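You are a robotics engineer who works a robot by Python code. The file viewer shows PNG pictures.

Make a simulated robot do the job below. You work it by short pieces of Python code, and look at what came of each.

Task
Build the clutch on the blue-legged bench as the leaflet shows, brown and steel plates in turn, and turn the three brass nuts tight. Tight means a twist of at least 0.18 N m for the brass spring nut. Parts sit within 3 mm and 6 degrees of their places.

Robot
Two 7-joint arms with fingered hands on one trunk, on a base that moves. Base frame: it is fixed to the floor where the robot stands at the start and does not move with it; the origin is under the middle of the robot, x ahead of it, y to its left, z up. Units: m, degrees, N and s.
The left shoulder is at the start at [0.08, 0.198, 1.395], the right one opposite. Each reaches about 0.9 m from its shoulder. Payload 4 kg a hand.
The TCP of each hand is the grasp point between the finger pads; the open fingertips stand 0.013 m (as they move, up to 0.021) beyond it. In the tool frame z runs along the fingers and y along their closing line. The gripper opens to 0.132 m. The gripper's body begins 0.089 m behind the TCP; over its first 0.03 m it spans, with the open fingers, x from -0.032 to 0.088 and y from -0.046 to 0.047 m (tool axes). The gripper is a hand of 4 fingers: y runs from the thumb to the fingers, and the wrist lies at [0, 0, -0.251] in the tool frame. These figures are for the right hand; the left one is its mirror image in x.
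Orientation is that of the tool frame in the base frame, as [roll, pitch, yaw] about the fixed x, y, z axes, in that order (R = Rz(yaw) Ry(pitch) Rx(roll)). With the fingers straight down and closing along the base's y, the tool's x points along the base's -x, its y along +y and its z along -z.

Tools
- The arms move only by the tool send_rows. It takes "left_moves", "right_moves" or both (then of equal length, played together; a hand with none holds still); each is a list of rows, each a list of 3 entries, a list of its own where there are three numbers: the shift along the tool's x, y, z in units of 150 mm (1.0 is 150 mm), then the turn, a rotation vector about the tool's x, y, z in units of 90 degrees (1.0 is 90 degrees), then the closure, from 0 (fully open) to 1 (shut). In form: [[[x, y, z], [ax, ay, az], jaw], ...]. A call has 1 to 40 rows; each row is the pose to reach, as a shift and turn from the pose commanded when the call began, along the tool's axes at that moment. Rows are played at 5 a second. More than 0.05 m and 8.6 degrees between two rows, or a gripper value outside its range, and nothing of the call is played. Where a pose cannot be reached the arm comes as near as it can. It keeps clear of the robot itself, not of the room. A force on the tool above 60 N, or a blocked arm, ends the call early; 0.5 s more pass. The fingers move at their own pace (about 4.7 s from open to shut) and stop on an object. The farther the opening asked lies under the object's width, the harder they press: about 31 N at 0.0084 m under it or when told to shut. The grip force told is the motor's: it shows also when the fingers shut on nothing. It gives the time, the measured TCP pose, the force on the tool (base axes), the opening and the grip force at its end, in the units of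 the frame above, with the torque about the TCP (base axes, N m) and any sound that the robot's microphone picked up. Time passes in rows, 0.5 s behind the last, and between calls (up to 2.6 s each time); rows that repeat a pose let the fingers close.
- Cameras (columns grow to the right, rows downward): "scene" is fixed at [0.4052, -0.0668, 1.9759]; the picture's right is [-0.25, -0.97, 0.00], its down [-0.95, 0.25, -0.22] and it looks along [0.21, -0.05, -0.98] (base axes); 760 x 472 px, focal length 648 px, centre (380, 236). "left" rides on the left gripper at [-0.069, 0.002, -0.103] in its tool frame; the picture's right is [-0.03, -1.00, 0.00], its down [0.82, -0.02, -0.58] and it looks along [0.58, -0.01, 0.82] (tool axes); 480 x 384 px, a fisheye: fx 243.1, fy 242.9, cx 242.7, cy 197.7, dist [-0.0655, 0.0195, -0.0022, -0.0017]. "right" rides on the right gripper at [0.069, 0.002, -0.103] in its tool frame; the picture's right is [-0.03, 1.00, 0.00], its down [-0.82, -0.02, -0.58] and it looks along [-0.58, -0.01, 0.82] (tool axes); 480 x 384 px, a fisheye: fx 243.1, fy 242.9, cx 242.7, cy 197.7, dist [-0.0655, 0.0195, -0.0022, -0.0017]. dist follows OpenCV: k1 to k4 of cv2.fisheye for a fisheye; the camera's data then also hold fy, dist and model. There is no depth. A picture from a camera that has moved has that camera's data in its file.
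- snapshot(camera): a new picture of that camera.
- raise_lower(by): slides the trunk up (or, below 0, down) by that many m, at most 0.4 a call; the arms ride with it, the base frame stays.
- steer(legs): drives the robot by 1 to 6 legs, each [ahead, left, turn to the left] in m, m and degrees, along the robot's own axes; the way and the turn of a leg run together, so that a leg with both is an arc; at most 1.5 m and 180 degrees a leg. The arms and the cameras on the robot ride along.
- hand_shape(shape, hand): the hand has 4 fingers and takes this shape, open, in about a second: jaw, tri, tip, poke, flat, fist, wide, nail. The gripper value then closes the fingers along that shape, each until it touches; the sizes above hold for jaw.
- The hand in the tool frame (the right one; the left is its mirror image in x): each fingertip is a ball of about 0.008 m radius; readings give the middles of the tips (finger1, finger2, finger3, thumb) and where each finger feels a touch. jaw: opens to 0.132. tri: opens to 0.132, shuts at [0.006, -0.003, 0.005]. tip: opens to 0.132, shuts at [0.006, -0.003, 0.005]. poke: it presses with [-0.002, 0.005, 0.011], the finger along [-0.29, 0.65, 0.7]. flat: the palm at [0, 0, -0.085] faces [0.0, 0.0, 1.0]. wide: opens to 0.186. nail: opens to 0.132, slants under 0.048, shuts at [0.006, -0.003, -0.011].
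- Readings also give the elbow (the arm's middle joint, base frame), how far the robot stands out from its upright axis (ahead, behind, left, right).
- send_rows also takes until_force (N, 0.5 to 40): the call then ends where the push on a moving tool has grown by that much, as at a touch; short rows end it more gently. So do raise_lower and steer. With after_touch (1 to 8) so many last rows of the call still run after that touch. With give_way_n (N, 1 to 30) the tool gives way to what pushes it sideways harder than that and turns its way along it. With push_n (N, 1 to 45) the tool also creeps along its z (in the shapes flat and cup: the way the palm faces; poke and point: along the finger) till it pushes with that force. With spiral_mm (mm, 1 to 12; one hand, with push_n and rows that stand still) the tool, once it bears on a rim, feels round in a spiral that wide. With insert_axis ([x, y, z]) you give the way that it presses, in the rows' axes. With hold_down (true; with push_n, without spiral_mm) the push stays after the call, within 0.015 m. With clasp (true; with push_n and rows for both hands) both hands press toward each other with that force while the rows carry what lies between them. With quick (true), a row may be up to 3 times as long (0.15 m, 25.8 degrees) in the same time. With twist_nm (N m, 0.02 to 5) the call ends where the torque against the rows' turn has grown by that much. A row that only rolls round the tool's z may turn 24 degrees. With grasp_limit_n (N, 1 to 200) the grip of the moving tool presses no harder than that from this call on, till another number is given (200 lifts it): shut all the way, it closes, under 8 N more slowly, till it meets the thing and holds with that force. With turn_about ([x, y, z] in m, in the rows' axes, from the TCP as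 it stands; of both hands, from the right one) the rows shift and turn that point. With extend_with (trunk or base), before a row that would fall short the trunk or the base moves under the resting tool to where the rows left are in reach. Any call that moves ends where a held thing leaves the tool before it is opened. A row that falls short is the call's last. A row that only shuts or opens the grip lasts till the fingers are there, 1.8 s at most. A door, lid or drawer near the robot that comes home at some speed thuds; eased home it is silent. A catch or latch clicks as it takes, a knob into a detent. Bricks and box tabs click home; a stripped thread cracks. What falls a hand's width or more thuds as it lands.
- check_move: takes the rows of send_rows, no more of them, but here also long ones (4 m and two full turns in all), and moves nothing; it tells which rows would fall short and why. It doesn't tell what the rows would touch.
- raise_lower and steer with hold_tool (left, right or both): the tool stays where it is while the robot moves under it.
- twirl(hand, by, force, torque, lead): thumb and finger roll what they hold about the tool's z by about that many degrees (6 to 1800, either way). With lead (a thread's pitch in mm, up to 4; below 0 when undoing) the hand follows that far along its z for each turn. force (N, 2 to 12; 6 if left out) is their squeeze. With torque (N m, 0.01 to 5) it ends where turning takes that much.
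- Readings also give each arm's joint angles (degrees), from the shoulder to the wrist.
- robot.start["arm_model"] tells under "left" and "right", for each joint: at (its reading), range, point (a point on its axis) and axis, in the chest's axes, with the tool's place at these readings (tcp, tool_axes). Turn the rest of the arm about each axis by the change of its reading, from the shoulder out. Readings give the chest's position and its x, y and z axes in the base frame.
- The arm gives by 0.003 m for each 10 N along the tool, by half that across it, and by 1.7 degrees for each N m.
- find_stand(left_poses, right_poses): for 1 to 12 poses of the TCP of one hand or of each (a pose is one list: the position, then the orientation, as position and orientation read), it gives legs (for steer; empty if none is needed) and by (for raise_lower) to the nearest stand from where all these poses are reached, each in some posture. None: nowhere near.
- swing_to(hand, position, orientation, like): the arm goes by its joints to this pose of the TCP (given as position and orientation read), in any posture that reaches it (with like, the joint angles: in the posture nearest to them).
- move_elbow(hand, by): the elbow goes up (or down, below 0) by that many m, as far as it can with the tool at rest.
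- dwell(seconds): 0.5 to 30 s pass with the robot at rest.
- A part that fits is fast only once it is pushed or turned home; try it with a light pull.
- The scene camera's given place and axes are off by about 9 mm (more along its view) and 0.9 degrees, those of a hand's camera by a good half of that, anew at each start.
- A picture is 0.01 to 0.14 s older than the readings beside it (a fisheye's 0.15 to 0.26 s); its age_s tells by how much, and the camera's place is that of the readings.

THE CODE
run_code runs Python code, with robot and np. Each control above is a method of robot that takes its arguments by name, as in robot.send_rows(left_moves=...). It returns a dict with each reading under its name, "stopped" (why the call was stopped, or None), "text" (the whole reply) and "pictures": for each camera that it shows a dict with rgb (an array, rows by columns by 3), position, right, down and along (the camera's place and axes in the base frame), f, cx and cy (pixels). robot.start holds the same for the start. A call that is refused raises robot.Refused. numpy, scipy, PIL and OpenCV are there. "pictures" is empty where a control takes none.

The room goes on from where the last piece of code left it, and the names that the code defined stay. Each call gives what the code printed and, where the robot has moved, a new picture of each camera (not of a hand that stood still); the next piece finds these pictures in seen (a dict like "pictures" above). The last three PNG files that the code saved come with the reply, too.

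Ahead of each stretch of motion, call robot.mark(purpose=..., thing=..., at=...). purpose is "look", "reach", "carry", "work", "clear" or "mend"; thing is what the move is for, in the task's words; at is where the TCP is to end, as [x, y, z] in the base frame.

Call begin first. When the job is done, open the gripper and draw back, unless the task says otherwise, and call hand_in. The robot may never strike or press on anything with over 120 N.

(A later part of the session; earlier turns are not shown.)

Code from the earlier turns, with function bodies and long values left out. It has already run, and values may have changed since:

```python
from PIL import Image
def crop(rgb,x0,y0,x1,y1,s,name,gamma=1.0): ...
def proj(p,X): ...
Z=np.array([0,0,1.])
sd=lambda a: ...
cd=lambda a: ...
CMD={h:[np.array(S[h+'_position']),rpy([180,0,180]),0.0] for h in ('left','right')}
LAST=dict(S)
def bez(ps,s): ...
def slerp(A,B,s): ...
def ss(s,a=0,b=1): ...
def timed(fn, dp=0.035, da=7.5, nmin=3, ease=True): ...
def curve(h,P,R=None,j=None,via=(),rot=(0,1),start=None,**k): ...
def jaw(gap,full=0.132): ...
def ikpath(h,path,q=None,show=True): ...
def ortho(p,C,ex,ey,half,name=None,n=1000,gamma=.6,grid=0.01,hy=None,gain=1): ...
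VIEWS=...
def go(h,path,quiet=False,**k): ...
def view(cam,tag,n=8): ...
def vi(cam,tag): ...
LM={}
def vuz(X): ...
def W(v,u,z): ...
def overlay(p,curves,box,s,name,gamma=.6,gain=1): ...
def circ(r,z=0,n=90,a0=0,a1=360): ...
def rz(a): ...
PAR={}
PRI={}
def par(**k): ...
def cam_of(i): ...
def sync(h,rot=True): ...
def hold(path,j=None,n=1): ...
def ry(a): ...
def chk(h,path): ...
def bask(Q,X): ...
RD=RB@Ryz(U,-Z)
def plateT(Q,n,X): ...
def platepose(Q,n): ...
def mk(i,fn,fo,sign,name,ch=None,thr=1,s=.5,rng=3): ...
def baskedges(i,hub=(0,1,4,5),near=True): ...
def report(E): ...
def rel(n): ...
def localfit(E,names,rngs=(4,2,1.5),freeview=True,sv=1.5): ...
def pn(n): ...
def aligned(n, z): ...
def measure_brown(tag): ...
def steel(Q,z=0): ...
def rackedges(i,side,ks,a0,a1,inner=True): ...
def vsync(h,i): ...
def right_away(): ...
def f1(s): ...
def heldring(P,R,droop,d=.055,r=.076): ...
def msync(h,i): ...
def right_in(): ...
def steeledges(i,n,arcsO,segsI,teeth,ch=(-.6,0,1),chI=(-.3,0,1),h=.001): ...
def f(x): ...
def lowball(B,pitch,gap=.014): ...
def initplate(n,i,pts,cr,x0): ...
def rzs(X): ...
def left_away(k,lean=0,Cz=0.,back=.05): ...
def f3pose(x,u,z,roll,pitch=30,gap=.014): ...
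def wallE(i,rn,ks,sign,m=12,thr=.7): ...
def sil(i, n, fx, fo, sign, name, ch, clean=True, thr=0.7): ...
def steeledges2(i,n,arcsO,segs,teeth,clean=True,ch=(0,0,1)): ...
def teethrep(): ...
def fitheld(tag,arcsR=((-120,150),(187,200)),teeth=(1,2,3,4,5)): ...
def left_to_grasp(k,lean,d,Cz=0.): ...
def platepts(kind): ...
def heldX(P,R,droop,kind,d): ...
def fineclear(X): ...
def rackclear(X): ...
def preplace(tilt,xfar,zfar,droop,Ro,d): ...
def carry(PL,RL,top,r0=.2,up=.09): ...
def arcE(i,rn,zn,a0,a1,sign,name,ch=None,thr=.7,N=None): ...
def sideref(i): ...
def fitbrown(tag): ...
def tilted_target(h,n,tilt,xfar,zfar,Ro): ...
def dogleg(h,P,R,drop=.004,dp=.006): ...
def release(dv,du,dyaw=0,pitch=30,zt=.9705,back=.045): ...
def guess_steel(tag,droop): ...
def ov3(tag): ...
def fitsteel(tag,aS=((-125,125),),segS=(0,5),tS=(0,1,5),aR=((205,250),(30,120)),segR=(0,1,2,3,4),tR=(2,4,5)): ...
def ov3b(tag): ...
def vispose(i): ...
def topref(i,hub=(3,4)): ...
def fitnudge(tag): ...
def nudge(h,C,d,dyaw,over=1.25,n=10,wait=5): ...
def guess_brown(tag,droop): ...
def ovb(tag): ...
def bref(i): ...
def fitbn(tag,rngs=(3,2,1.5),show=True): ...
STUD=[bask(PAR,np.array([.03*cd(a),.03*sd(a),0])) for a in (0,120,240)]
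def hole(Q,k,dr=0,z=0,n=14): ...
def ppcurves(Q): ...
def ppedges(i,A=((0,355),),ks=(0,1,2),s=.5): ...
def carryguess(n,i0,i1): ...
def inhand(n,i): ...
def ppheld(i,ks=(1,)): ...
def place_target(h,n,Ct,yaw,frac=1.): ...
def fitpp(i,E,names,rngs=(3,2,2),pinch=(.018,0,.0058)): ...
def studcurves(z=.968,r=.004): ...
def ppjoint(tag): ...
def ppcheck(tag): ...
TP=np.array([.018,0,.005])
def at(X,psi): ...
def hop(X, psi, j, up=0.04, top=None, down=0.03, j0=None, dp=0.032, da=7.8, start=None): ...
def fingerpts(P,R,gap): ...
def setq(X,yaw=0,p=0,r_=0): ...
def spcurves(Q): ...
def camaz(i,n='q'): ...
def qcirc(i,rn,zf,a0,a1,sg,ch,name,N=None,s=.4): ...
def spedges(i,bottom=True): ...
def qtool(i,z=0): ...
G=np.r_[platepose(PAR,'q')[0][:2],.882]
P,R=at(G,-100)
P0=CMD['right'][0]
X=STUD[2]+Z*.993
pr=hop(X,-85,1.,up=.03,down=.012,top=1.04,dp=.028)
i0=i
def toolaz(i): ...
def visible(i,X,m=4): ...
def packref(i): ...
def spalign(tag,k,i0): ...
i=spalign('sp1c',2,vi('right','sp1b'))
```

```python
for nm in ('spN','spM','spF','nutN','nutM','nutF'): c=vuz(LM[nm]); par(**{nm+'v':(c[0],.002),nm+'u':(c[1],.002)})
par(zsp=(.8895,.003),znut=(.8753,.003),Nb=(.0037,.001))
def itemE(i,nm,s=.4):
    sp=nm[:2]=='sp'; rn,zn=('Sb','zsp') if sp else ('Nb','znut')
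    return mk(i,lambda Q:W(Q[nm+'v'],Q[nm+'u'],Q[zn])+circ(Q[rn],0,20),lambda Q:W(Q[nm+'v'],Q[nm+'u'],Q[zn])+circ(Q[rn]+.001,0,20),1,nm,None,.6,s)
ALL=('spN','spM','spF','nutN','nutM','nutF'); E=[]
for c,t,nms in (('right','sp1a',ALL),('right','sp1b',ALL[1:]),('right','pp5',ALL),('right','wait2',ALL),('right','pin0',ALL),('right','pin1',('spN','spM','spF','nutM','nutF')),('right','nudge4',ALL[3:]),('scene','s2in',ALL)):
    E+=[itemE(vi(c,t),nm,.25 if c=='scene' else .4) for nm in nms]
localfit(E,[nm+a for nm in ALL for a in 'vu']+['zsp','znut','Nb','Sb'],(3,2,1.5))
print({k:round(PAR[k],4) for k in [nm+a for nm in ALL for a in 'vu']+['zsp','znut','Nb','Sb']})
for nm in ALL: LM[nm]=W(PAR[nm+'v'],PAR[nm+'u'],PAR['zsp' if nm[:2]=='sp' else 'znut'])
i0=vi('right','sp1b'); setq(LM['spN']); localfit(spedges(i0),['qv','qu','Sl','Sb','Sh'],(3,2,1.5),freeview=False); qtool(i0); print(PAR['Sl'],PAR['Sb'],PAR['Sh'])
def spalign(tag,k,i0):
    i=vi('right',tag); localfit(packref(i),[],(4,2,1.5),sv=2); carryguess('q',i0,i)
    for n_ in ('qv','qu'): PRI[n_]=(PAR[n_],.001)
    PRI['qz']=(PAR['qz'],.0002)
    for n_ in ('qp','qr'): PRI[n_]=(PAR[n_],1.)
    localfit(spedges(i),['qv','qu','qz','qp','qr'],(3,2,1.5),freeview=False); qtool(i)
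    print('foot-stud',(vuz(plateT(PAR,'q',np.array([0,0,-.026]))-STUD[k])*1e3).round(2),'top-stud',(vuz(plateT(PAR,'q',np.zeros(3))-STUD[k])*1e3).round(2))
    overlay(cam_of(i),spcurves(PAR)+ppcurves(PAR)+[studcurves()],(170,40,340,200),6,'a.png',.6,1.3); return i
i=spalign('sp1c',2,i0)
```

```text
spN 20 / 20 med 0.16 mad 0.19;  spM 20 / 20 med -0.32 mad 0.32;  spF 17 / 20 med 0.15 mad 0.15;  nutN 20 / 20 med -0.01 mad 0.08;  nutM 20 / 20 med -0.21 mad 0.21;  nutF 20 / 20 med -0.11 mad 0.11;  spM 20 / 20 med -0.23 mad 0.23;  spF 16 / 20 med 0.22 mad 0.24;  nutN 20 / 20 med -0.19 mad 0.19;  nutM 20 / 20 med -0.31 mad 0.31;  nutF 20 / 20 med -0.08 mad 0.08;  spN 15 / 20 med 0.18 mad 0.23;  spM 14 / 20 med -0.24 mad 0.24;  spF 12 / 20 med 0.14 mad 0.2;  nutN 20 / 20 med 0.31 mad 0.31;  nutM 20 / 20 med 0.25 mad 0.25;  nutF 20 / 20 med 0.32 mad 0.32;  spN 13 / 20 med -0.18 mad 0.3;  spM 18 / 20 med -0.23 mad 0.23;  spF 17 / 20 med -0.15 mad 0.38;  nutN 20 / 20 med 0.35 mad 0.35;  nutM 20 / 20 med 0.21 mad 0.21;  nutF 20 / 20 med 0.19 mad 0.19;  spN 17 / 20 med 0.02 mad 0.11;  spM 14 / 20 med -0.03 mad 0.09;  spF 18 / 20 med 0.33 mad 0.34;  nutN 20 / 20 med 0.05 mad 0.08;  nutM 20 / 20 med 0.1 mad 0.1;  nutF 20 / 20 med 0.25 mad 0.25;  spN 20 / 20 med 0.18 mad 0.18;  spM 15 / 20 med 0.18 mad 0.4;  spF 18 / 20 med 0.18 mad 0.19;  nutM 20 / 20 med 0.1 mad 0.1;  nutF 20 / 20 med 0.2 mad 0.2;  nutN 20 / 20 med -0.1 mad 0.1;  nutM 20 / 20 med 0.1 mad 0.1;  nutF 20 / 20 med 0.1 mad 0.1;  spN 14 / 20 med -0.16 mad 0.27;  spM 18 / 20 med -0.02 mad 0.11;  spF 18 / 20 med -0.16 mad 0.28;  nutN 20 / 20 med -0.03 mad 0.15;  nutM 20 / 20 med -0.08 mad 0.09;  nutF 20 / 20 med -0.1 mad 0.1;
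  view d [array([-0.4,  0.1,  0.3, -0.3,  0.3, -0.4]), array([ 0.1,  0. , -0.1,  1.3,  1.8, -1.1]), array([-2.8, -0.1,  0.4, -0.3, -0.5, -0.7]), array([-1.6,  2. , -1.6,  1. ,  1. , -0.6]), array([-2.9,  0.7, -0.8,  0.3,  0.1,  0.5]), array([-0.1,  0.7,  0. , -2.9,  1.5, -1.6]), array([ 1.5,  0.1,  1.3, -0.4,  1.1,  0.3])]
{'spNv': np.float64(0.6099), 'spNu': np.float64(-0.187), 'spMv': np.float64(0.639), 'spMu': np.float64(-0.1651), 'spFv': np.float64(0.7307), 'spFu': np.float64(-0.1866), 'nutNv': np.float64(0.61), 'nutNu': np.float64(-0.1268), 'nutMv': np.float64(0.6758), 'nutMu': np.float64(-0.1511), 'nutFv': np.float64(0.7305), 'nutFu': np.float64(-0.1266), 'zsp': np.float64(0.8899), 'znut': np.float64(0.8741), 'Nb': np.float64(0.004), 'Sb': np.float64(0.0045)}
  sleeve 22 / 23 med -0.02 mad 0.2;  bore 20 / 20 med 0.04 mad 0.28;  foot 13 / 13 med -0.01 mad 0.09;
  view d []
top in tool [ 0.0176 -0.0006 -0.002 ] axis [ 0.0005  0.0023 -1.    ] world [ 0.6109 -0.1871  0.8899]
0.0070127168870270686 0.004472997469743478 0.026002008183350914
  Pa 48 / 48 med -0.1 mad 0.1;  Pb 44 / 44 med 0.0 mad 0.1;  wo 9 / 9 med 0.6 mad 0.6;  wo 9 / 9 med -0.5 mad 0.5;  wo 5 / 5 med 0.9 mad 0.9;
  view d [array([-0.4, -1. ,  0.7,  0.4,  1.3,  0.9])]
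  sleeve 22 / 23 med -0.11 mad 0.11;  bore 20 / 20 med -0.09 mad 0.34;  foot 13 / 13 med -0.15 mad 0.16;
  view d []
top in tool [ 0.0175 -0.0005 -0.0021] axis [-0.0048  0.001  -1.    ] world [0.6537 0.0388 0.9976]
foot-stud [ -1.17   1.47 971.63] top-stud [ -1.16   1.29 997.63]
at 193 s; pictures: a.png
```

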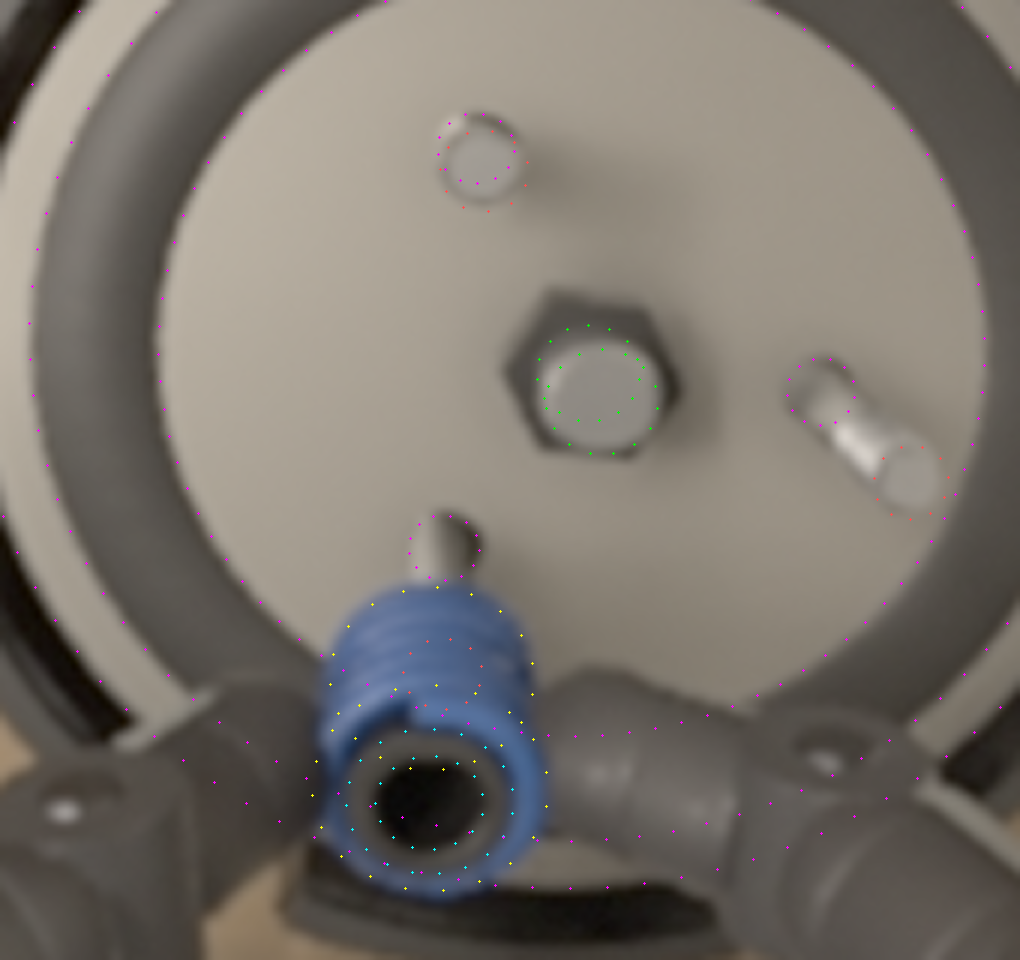

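```python
par(pv=(PAR['bv'],.0004),pu=(PAR['bu'],.0004),pz=(.9288,.001))
localfit(packref(i)+ppedges(vi('scene','ppin'),ks=(),s=.25),['pv','pu','pz'],(2,1.5),sv=2); rel('p')
carryguess('q',i,i0); setq(LM['spN']); localfit(spedges(i0),['qv','qu'],(3,2,1.5),freeview=False)
i=spalign('sp1c',2,i0)
def lower_on(k,zs,foot=-.026,R=None):
    F=plateT(PAR,'q',np.array([0,0,foot])); P0,R0_,j=CMD['right']
    return [(P0+STUD[k]+Z*z-F,R0_,j) for z in zs]
vsync('right',i); pr=lower_on(2,[.971,.9695,.968,.966,.964,.961,.957,.954,.952,.949,.944,.939,.934,.931,.929,.928])
robot.mark(purpose='carry',thing='first spring',at=[float(x) for x in pr[-1][0]])
r=go('right',pr,until_force=4); view('right','sp1d'); view('left','sp1d'); i=spalign('sp1d',2,i)
```

```text
Pa 48 / 48 med -0.01 mad 0.09;  Pb 44 / 44 med 0.1 mad 0.1;  wo 9 / 9 med 0.02 mad 0.12;  wo 9 / 9 med -0.3 mad 0.3;  wo 5 / 5 med -0.27 mad 0.27;  Pa 52 / 52 med -0.21 mad 0.21;  Pb 52 / 52 med -0.4 mad 0.4;
  view d [array([ 0.1,  0.2, -0. ,  0. , -0. , -0. ])]
plate-basket mm 0.38 -0.34 z 0.9304 yaw 0.0 pitch 0.08 roll -0.01
  sleeve 22 / 23 med 0.02 mad 0.28;  bore 20 / 20 med 0.05 mad 0.28;  foot 13 / 13 med -0.0 mad 0.1;
  view d []
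  Pa 48 / 48 med 0.0 mad 0.1;  Pb 44 / 44 med 0.1 mad 0.1;  wo 9 / 9 med 0.1 mad 0.1;  wo 9 / 9 med -0.2 mad 0.2;  wo 5 / 5 med -0.8 mad 0.8;  wo 5 / 5 med -0.3 mad 0.3;
  view d [array([-0.1,  0.1,  0.1,  0.3,  0.7,  0.6])]
  sleeve 22 / 23 med -0.11 mad 0.11;  bore 20 / 20 med -0.09 mad 0.35;  foot 13 / 13 med -0.08 mad 0.12;
  view d []
top in tool [ 0.0175 -0.0005 -0.0022] axis [-0.0046  0.001  -1.    ] world [0.654  0.0383 0.9987]
foot-stud [ -0.9    0.92 972.74] top-stud [ -0.87   0.75 998.74]
t 196.2 stopped: None | pos [ 0.6316 -0.185   0.9528] err mm [0.9 0.2 1. ] rot err [ 0.07  0.03 -0.04]
  F [1.2, 1.2, 0.8] T [0.05, 0.02, 0.01] gap 0.0099 grip 13.6 q [-1.1, 39.0, 2.2, 63.8, 131.6, 132.4, 145.2] chest z 1.3966
  tips [[0.0181, 0.0148, 0.0044], [-0.0187, 0.0053, 0.0044], [-0.0173, -0.0043, 0.0045], [0.0183, -0.0156, 0.0046]]
   {'right_touch': [[0.018, 0.0089, 0.005], None, None, [0.019, -0.0105, 0.0048]], "right joints allow a turn about the tool's z of": [20.0, -330.0]}
  Pa 40 / 42 med 0.1 mad 0.1;  Pb 15 / 15 med 0.1 mad 0.1;  Pb 18 / 18 med 0.2 mad 0.2;  wo 9 / 9 med -0.4 mad 0.4;  wo 9 / 9 med -1.09 mad 1.09;
  view d [array([-0.3, -0.3, -1.5, -4.7,  0.4,  0.3])]
  sleeve 16 / 23 med -0.17 mad 0.17;  bore 0 / 20;  foot 13 / 13 med -0.02 mad 0.08;
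  view d []
top in tool [ 0.0174 -0.0004 -0.0023] axis [-0.0027  0.008  -1.    ] world [0.6545 0.0365 0.9575]
foot-stud [ -0.54  -0.96 931.53] top-stud [ -0.3   -0.99 957.53]
at 196 s; pictures: scene, right, a.png
```

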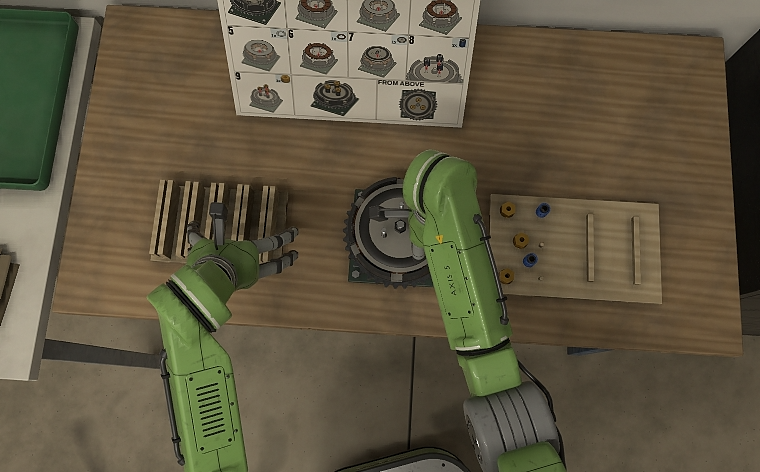

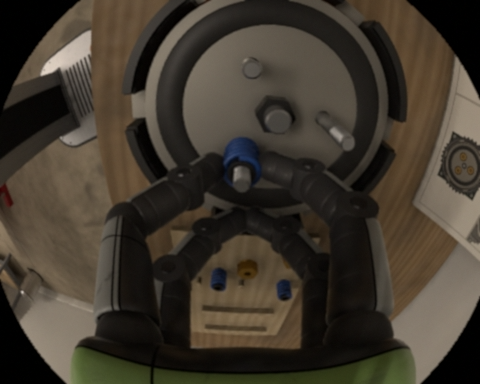

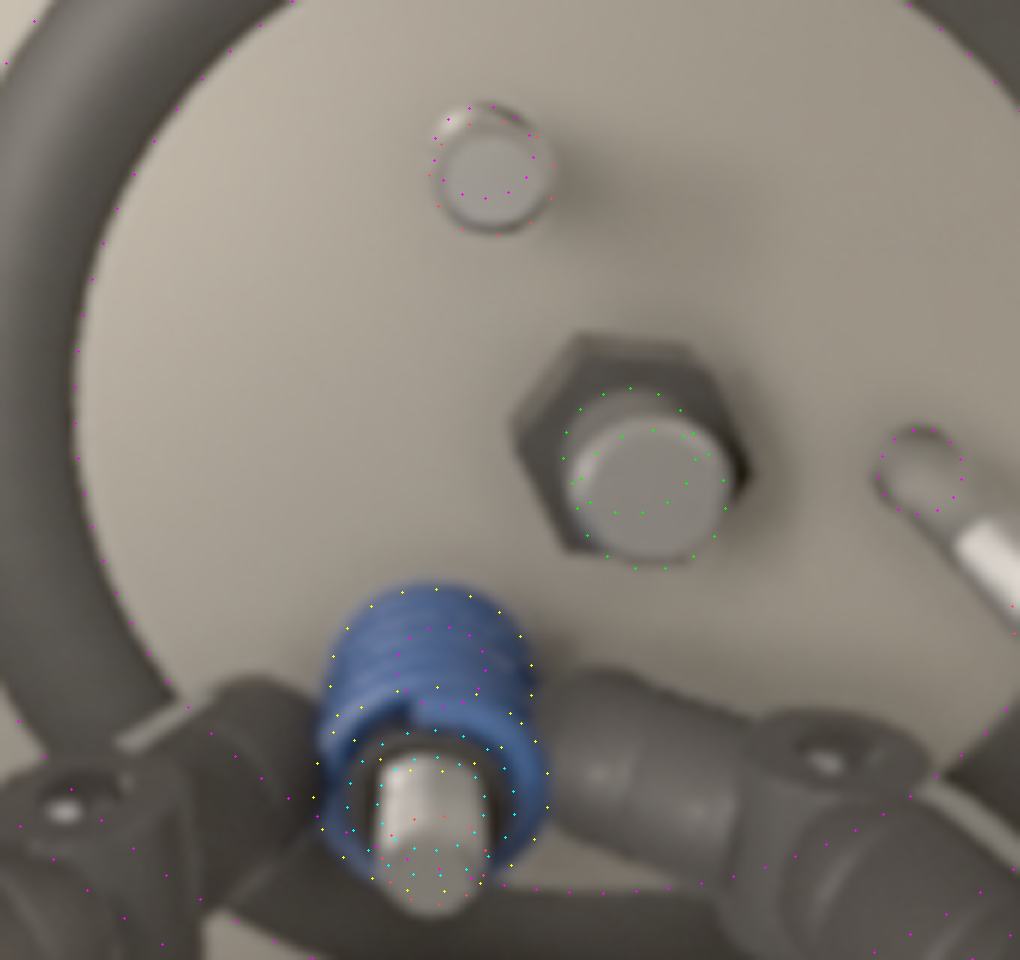

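```python
PAR['pz']=.9294
def letgo_and_reach(prev,nm,psi,thing,gz,gap,gap0,up=.032,tag=None):
    sync('right'); P,R=vispose(len(VIEWS)-1-[v['cam'] for v in VIEWS[::-1]].index('right')); CMD['right'][0]=(CMD['right'][0]+P)/2; CMD['right'][1]=slerp(CMD['right'][1],R,.5)
    G=np.r_[LM[nm][:2],gz]; pr=hold([CMD['right']],jaw(gap0),1); pr+=hop(G+Z*.025,psi,jaw(gap),up=up,down=.012,start=pr[-1])
    c=chk('right',pr+[(*at(G,psi),1.)]); assert c['text'].startswith('every')
    robot.mark(purpose='clear',thing=prev,at=[float(x) for x in CMD['right'][0]])
    r=go('right',pr[:1],quiet=True); print(r['right_finger_gap'],r.get('right_touch')); assert r['right_finger_gap']>gap0-.004
    robot.mark(purpose='reach',thing=thing,at=[float(x) for x in at(G,psi)[0]])
    r=go('right',pr[1:]); view('right',tag); view('scene',tag); view('left',tag); return vi('right',tag)
i=letgo_and_reach('first spring','spM',-100,'second spring',.8825,.031,.028,tag='sp2a')
setq(LM['spM']); localfit([itemE(i,n) for n in ('spF','nutN','nutM','nutF')]+spedges(i),['qv','qu'],(3,2,1.5)); qtool(i)
P,R=at(np.r_[LM['spM'][:2],.8825],-100)
overlay(cam_of(i),spcurves(PAR)+[fingerpts(P,R,.031)[[0,1,4,5,8,9,12,13,16,17,20,21,24,25,28,29]]],(150,40,350,230),5,'a.png',.6,1.3)
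crop(cam_of(vi('left','sp2a'))['rgb'],380,70,480,220,7,'c.png',.6)
```

```text
every row is in reach
0.0293 None
t 200.2 stopped: None | pos [ 0.5472 -0.3738  0.9126] err mm [-0.5 -2.4  0.1] rot err [ 0.09 -0.05 -0.18]
  F [-0.4, 0.1, 0.0] T [0.04, 0.0, 0.02] gap 0.031 grip 0.1 q [20.8, 26.6, 4.3, 74.3, 131.2, 132.8, 138.5] chest z 1.3947
  tips [[0.0183, 0.0238, 0.0056], [-0.018, 0.0246, 0.0059], [-0.0185, -0.0229, 0.0069], [0.0181, -0.0234, 0.005]]
   {"right joints allow a turn about the tool's z of": [30.0, -320.0]}
  spF 18 / 20 med -0.15 mad 0.3;  nutN 20 / 20 med -0.1 mad 0.1;  nutM 20 / 20 med -0.2 mad 0.2;  nutF 20 / 20 med -0.2 mad 0.2;  sleeve 23 / 23 med -0.11 mad 0.29;  bore 20 / 20 med -0.05 mad 0.19;  foot 13 / 13 med 0.51 mad 0.51;
  view d [array([ 0. ,  1.2,  0.7, -0.6,  0.4, -1.3])]
top in tool [ 0.0216 -0.0006  0.0217] axis [ 0.0005 -0.0009 -1.    ] world [ 0.6393 -0.1649  0.8899]
at 200 s; pictures: scene, right, a.png, c.png
```

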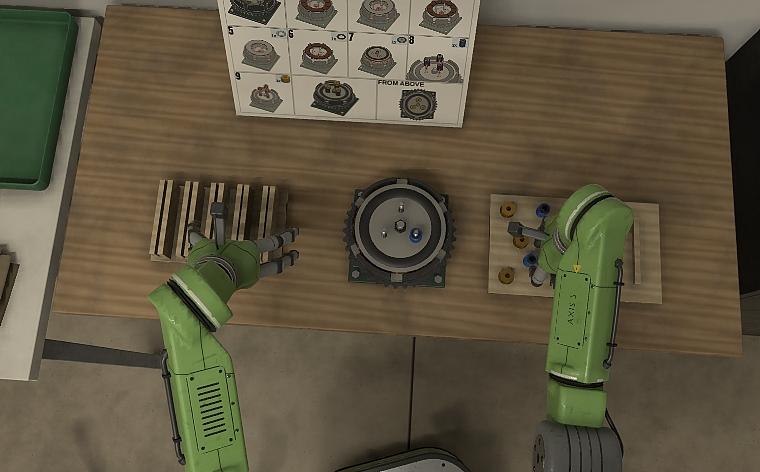

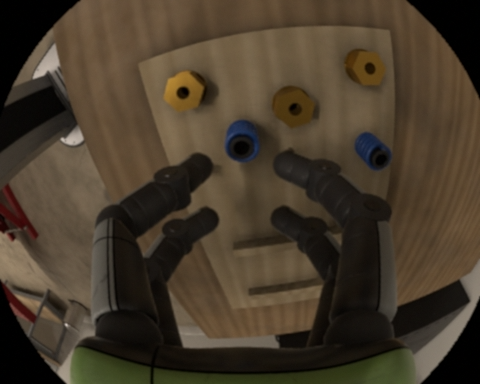

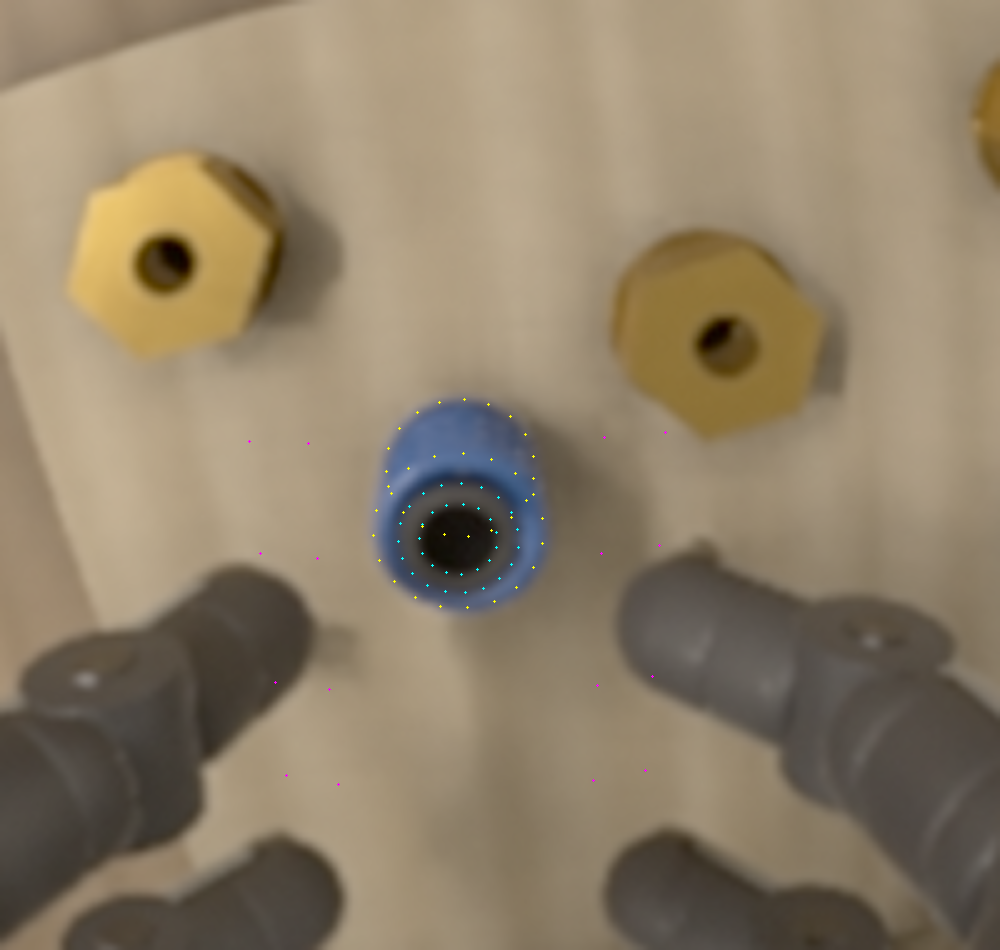

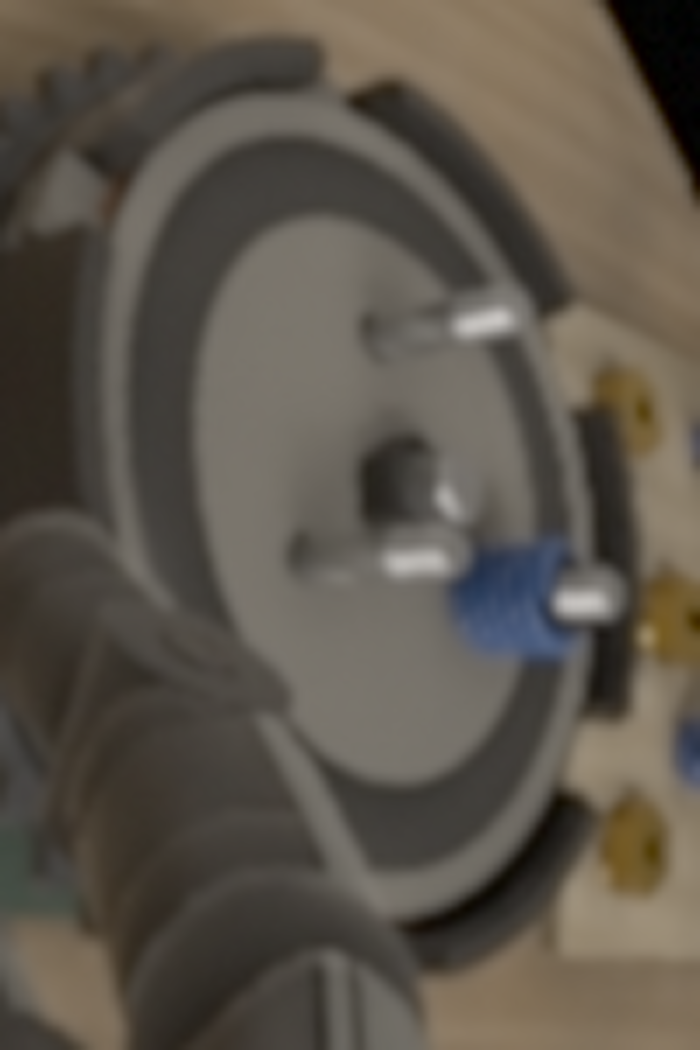

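```python
ims=[]
for c,t,X in (('right','pin0',W(.67,-.1866,.87)),('right','pin1',W(.67,-.1866,.87)),('right','sp1d',W(.61,-.1866,.87)),('right','nudge4',W(.67,-.1866,.87))):
    p=cam_of(vi(c,t)); d=X-p['position']; d[2]=0; d/=np.linalg.norm(d); ims.append(ortho(p,X,np.cross(d,Z),Z,.012,None,n=288,hy=.02,gain=1.5))
Image.fromarray(np.hstack(ims)).save('b.png')
```

```text
at 200 s; pictures: b.png
```

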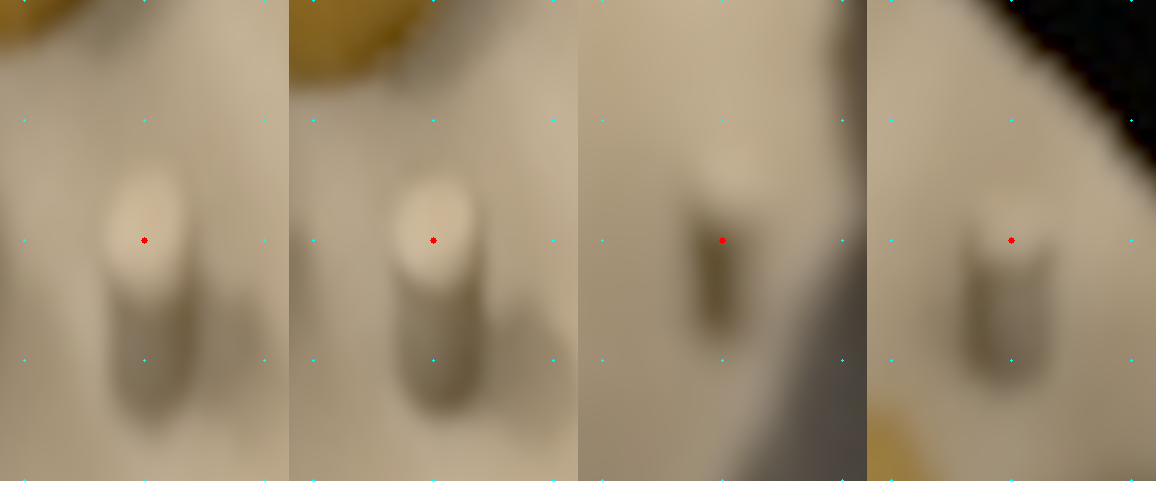

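```python
def pick(i,psi,gz,thing,tag,lim=14,dx=.0004):
    vsync('right',i); G=np.r_[platepose(PAR,'q')[0][:2],gz]; P,R=at(G,psi); P0=CMD['right'][0]; P=P-R[:,0]*dx
    pr=curve('right',P,R,via=[np.r_[P[:2],P0[2]-.003]],dp=.012); pr+=hold(pr,None,1)+hold(pr,1.,3)
    robot.mark(purpose='reach',thing=thing,at=[float(x) for x in P])
    r=go('right',pr,grasp_limit_n=lim); view('right',tag); return vi('right',tag)
i0=pick(i,-96,.8835,'second spring','sp2b')
localfit([itemE(i0,n) for n in ('spF','nutN','nutM','nutF')]+spedges(i0),['qv','qu'],(4,2,1.5)); qtool(i0)
overlay(cam_of(i0),spcurves(PAR),(180,100,310,230),7,'b.png',.6,1.3)
t=LAST['right_touch']; assert t[0] and t[3] and abs(t[0][0]-.018)<.003
vsync('right',i0); X=STUD[0]+Z*.997; pr=hop(X,-28,1.,up=.03,down=.012,top=1.045,dp=.028); assert chk('right',pr)['text'].startswith('every')
print([fineclear(np.vstack([fingerpts(p,R,.015),p+R@(TP+[0,0,.023])])) for p,R,j in pr])
robot.mark(purpose='carry',thing='second spring',at=[float(x) for x in at(STUD[0]+Z*.951,-28)[0]])
r=go('right',pr); view('right','sp2c'); i=spalign('sp2c',0,i0)
```

```text
t 203.9 stopped: None | pos [ 0.5494 -0.3701  0.8887] err mm [0.4 2.1 0.2] rot err [-0.09  0.04  0.02]
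  F [0.6, -0.3, 0.4] T [-0.01, -0.05, 0.03] gap 0.0099 grip 13.8 q [20.2, 27.5, 1.9, 71.7, 135.6, 126.0, 139.3] chest z 1.3947
  tips [[0.0173, 0.0142, 0.0052], [-0.0183, 0.0052, 0.0042], [-0.0179, -0.0056, 0.0031], [0.0181, -0.0145, 0.0045]]
   {'left_mean force': [-0.07, 0.15, -0.04], 'right_mean force': [0.08, -0.06, 0.06], 'right_touch': [[0.018, 0.0102, 0.0048], None, None, [0.0179, -0.0113, 0.0048]], "right joints allow a turn about the tool's z of": [30.0, -310.0]}
  spF 15 / 20 med -0.2 mad 0.3;  nutN 20 / 20 med -0.29 mad 0.29;  nutM 20 / 20 med -0.35 mad 0.35;  nutF 20 / 20 med -0.2 mad 0.2;  sleeve 21 / 23 med -0.01 mad 0.18;  bore 20 / 20 med -0.21 mad 0.21;  foot 13 / 13 med 0.28 mad 0.28;
  view d [array([-1. ,  0.6,  0.2, -0.8,  0.8, -0.9])]
top in tool [ 0.017  -0.     -0.0015] axis [-0.0009 -0.0019 -1.    ] world [ 0.6388 -0.1652  0.8899]
every row is in reach
[(188, 133), (188, 133), (185, 130), (174, 119), (156, 106), (135, 93), (114, 82), (94, 71), (77, 66), (63, 66), (50, 71), (41, 77), (24, 70), (9, 55), (2, 48)]
t 208.1 stopped: None | pos [ 0.6977 -0.1694  1.0017] err mm [ 0.3  0.4 -0.3] rot err [-0.15 -0.28 -0.18]
  F [-0.8, 0.6, 0.1] T [-0.03, -0.03, 0.02] gap 0.0099 grip 14.0 q [-2.8, 59.7, -2.3, 40.3, 138.9, 119.9, 98.0] chest z 1.3958
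  tips [[0.0173, 0.0142, 0.0052], [-0.0183, 0.0052, 0.0042], [-0.0179, -0.0056, 0.0031], [0.0181, -0.0145, 0.0045]]
   {'right_touch': [[0.0181, 0.0101, 0.0052], None, None, [0.0185, -0.0097, 0.0054]], "right joints allow a turn about the tool's z of": [70.0, -280.0]}
  Pa 51 / 52 med -0.0 mad 0.1;  Pb 45 / 45 med 0.1 mad 0.1;  wo 9 / 9 med 0.3 mad 0.3;  wo 9 / 9 med -0.2 mad 0.2;  wo 7 / 7 med -0.31 mad 0.31;
  view d [array([ 0.1, -0.3, -0.4,  1.2,  1.8,  1.3])]
  sleeve 22 / 23 med -0.09 mad 0.09;  bore 20 / 20 med -0.21 mad 0.25;  foot 13 / 13 med -0.01 mad 0.1;
  view d []
top in tool [ 0.0171  0.0001 -0.0016] axis [ 0.0085 -0.0026 -1.    ] world [0.7004 0.0646 1.0032]
foot-stud [  1.01   0.95 977.18] top-stud [   0.64    0.99 1003.18]
at 208 s; pictures: scene, right, b.png, a.png
```

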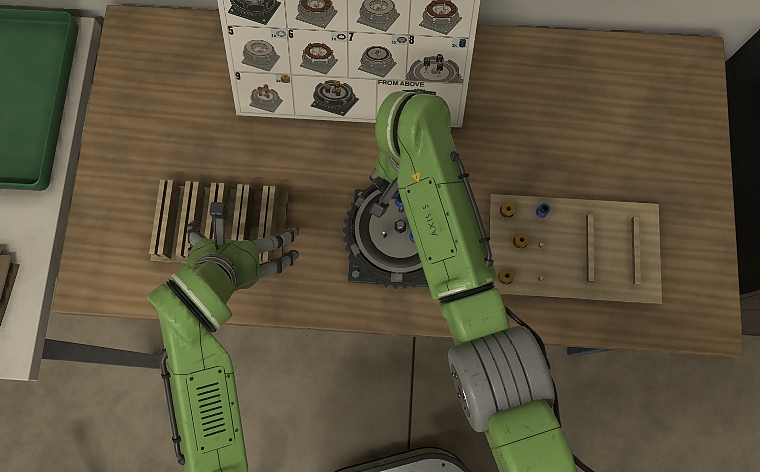

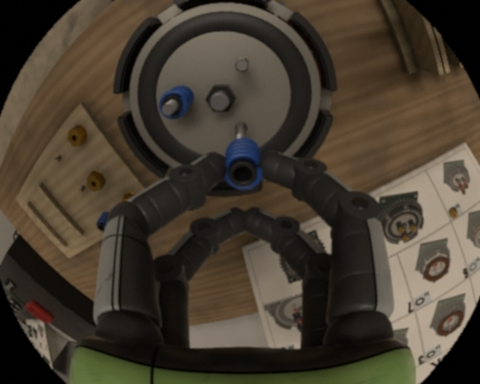

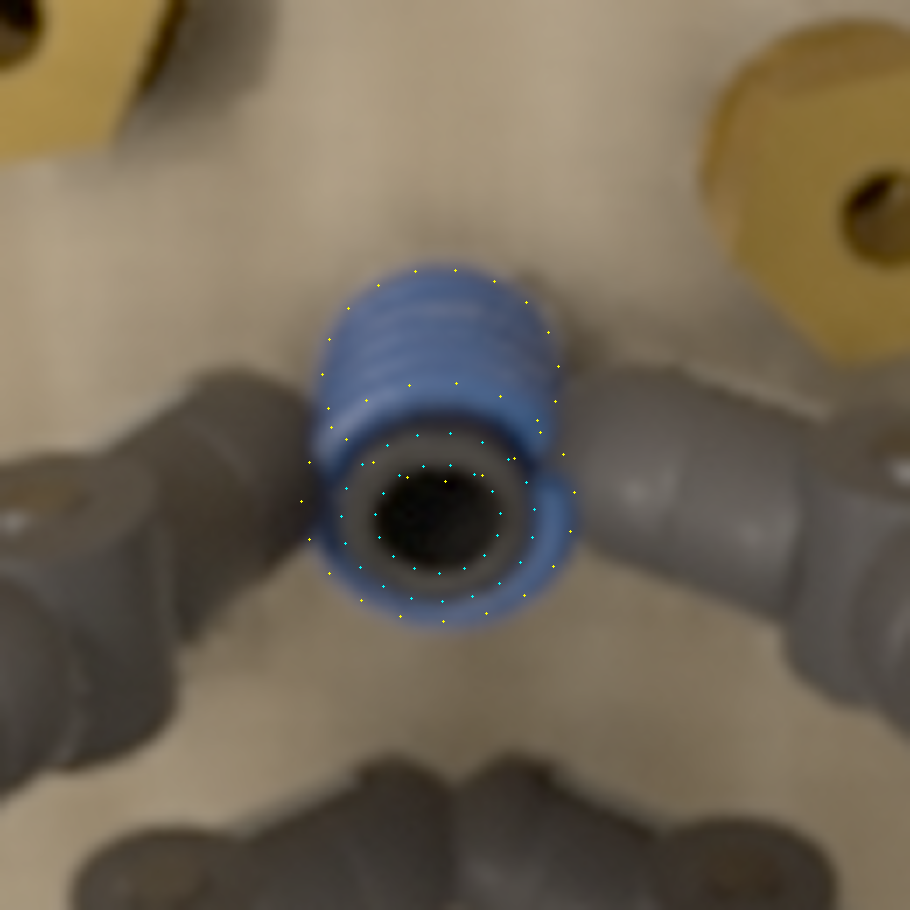

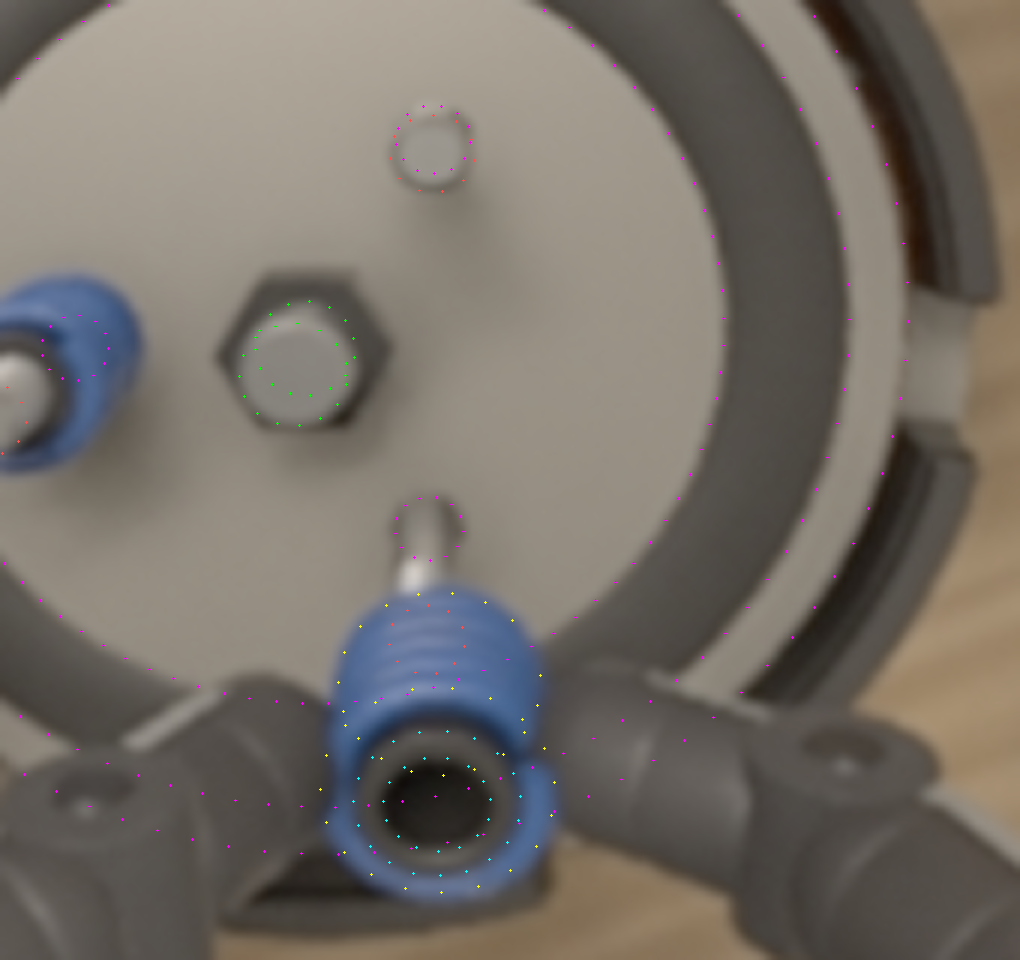

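```python
ZS=[.974,.9715,.9695,.968,.966,.963,.959,.956,.954,.951,.946,.941,.936,.933,.931,.9298]
vsync('right',i); pr=lower_on(0,[z+.013 for z in ZS],foot=-.013)
robot.mark(purpose='carry',thing='second spring',at=[float(x) for x in pr[-1][0]])
r=go('right',pr,until_force=4); view('right','sp2d'); i=spalign('sp2d',0,i)
```

```text
t 211.7 stopped: None | pos [ 0.6965 -0.1687  0.9555] err mm [-0.   0.5  1.2] rot err [-0.04  0.03 -0.05]
  F [-0.5, -0.5, 1.6] T [0.0, 0.04, -0.02] gap 0.01 grip 13.9 q [-2.8, 63.5, -8.1, 32.7, 146.2, 106.2, 105.2] chest z 1.3958
  tips [[0.0173, 0.0142, 0.0052], [-0.0183, 0.0052, 0.0042], [-0.0179, -0.0056, 0.0031], [0.0181, -0.0145, 0.0045]]
   {'right_touch': [[0.0179, 0.0099, 0.005], None, None, [0.0182, -0.0101, 0.0053]], "right joints allow a turn about the tool's z of": [60.0, -280.0]}
  Pa 38 / 41 med -0.0 mad 0.1;  Pb 16 / 16 med -0.0 mad 0.05;  Pb 19 / 19 med 0.11 mad 0.11;  wo 9 / 9 med -0.0 mad 0.0;  wo 9 / 9 med -0.59 mad 0.59;
  view d [array([-1.2,  0.3, -1.1, -0.9,  1. ,  0.9])]
  sleeve 14 / 23 med -0.06 mad 0.6;  bore 12 / 20 med -0.2 mad 0.2;  foot 13 / 13 med 0.05 mad 0.08;
  view d []
top in tool [ 0.0185 -0.0001 -0.0016] axis [ 0.0719 -0.0059 -0.9974] world [0.6979 0.0641 0.9569]
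foot-stud [  0.    -0.29 930.97] top-stud [ -1.9    0.5  956.89]
at 212 s; pictures: scene, right, a.png
```

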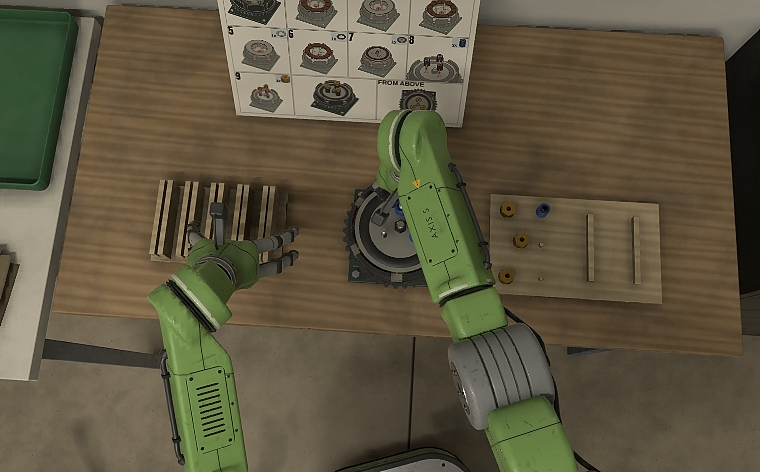

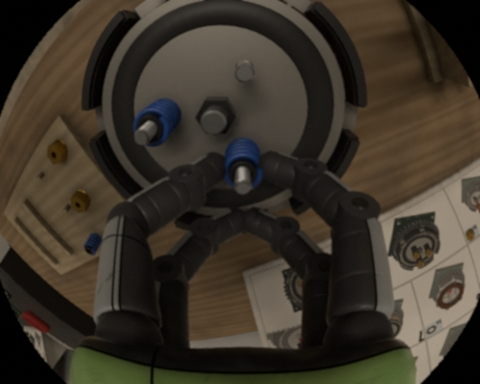

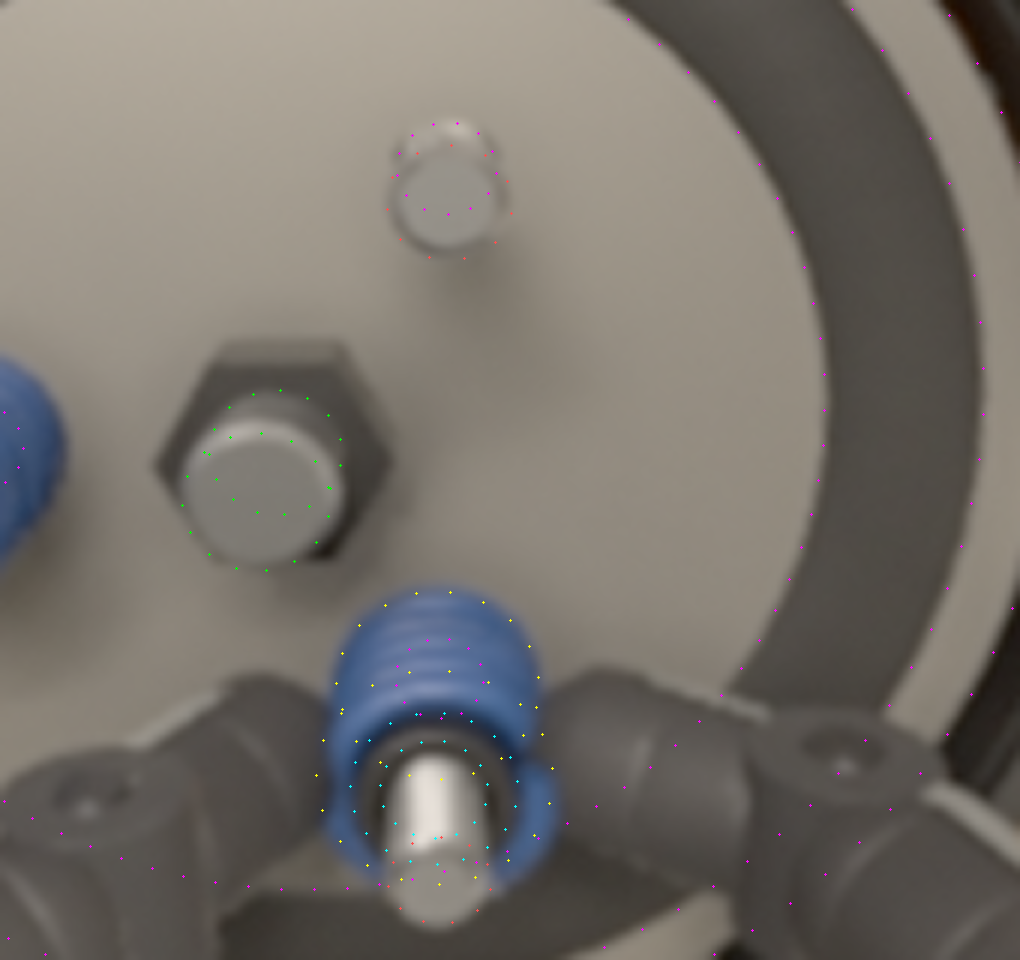

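```python
i=letgo_and_reach('second spring','spF',25,'third spring',.883,.031,.028,tag='sp3a')
setq(LM['spF']); localfit([itemE(i,n) for n in ('nutN','nutM')]+spedges(i),['qv','qu'],(4,2,1.5)); qtool(i)
P,R=at(np.r_[LM['spF'][:2],.883],25)
overlay(cam_of(i),spcurves(PAR)+[fingerpts(P,R,.031)[[0,1,4,5,8,9,12,13,16,17,20,21,24,25,28,29]]],(150,30,380,230),4.5,'a.png',.6,1.3)
```

```text
right hand would fall short: row 14, 15 (row 14: the arm is stretched; short by 0.008 m and 0.0 degrees; the last pose is in reach with the trunk moved by -0.05 m; with extend_with the robot looks for a place from which the rows are in reach)
Traceback (most recent call last):
  File "code128", line 2, in <module>
    i=letgo_and_reach('second spring','spF',25,'third spring',.883,.031,.028,tag='sp3a')
  File "code124", line 6, in letgo_and_reach
    c=chk('right',pr+[(*at(G,psi),1.)]); assert c['text'].startswith('every')
                                                ~~~~~~~~~~~~~~~~~~~~^^^^^^^^^
AssertionError
at 212 s; pictures: scene
```

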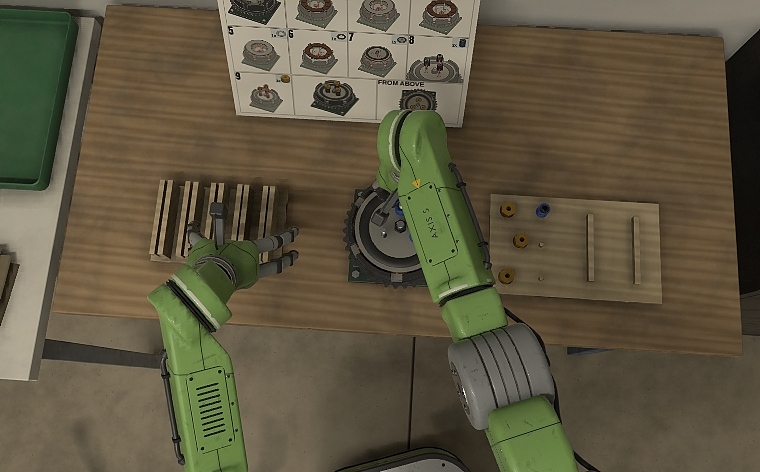

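```python
LEAN=[-8.]
def Rat(psi): return rz(psi)@RD@ry(LEAN[0])
def at(X,psi): R=Rat(psi); return X-R@TP,R
def hop(X,psi,j,up=.04,top=None,down=.03,j0=None,dp=.032,da=7.8,start=None):
    P0,R0_,jc=start or CMD['right']; X0=P0+R0_@TP; R1=Rat(psi); j0=jc if j0 is None else j0
    A=X0+Z*up; B=X+Z*down; top=top or max(A[2],B[2])+.025
    def f(s):
        if s<.15: return P0+Z*up*s/.15,R0_,j0
        if s>.85: return B+(X-B)*(s-.85)/.15-R1@TP,R1,j
        t=(s-.15)/.7; R=slerp(R0_,R1,ss(t,0,1)); return bez([A,np.r_[A[:2],top],np.r_[B[:2],top],B],t)-R@TP,R,j
    return timed(f,dp=dp,da=da)
i=letgo_and_reach('second spring','spF',20,'third spring',.883,.031,.028,tag='sp3a')
setq(LM['spF']); localfit([itemE(i,n) for n in ('nutN','nutM')]+spedges(i),['qv','qu'],(4,2,1.5)); qtool(i)
P,R=at(np.r_[LM['spF'][:2],.883],20)
overlay(cam_of(i),spcurves(PAR)+[fingerpts(P,R,.031)[[0,1,4,5,8,9,12,13,16,17,20,21,24,25,28,29]]],(150,30,380,230),4.5,'a.png',.6,1.3)
```

```text
every row is in reach
0.0284 None
t 216.6 stopped: None | pos [ 0.6544 -0.4041  0.9132] err mm [ 0.7 -0.3 -2.3] rot err [ 0.1   0.1  -0.17]
  F [0.5, 0.5, -0.3] T [-0.01, 0.02, 0.01] gap 0.0308 grip 0.0 q [21.1, 46.5, 0.2, 45.0, 151.7, 101.6, 35.2] chest z 1.3952
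  tips [[0.0177, 0.0233, 0.0045], [-0.0179, 0.0231, 0.0054], [-0.0188, -0.0231, 0.0049], [0.0175, -0.0233, 0.0046]]
   {"right joints allow a turn about the tool's z of": [130.0, -210.0]}
  nutN 20 / 20 med 0.08 mad 0.09;  nutM 20 / 20 med -0.2 mad 0.2;  sleeve 20 / 23 med 0.09 mad 0.11;  bore 20 / 20 med -0.25 mad 0.3;  foot 13 / 13 med 0.5 mad 0.5;
  view d [array([-2.3, -0.3, -2.8,  0.6, -0. , -2.2])]
top in tool [0.0203 0.0018 0.0214] axis [-0.1377 -0.     -0.9905] world [ 0.7305 -0.1871  0.8899]
at 217 s; pictures: scene, right, a.png
```

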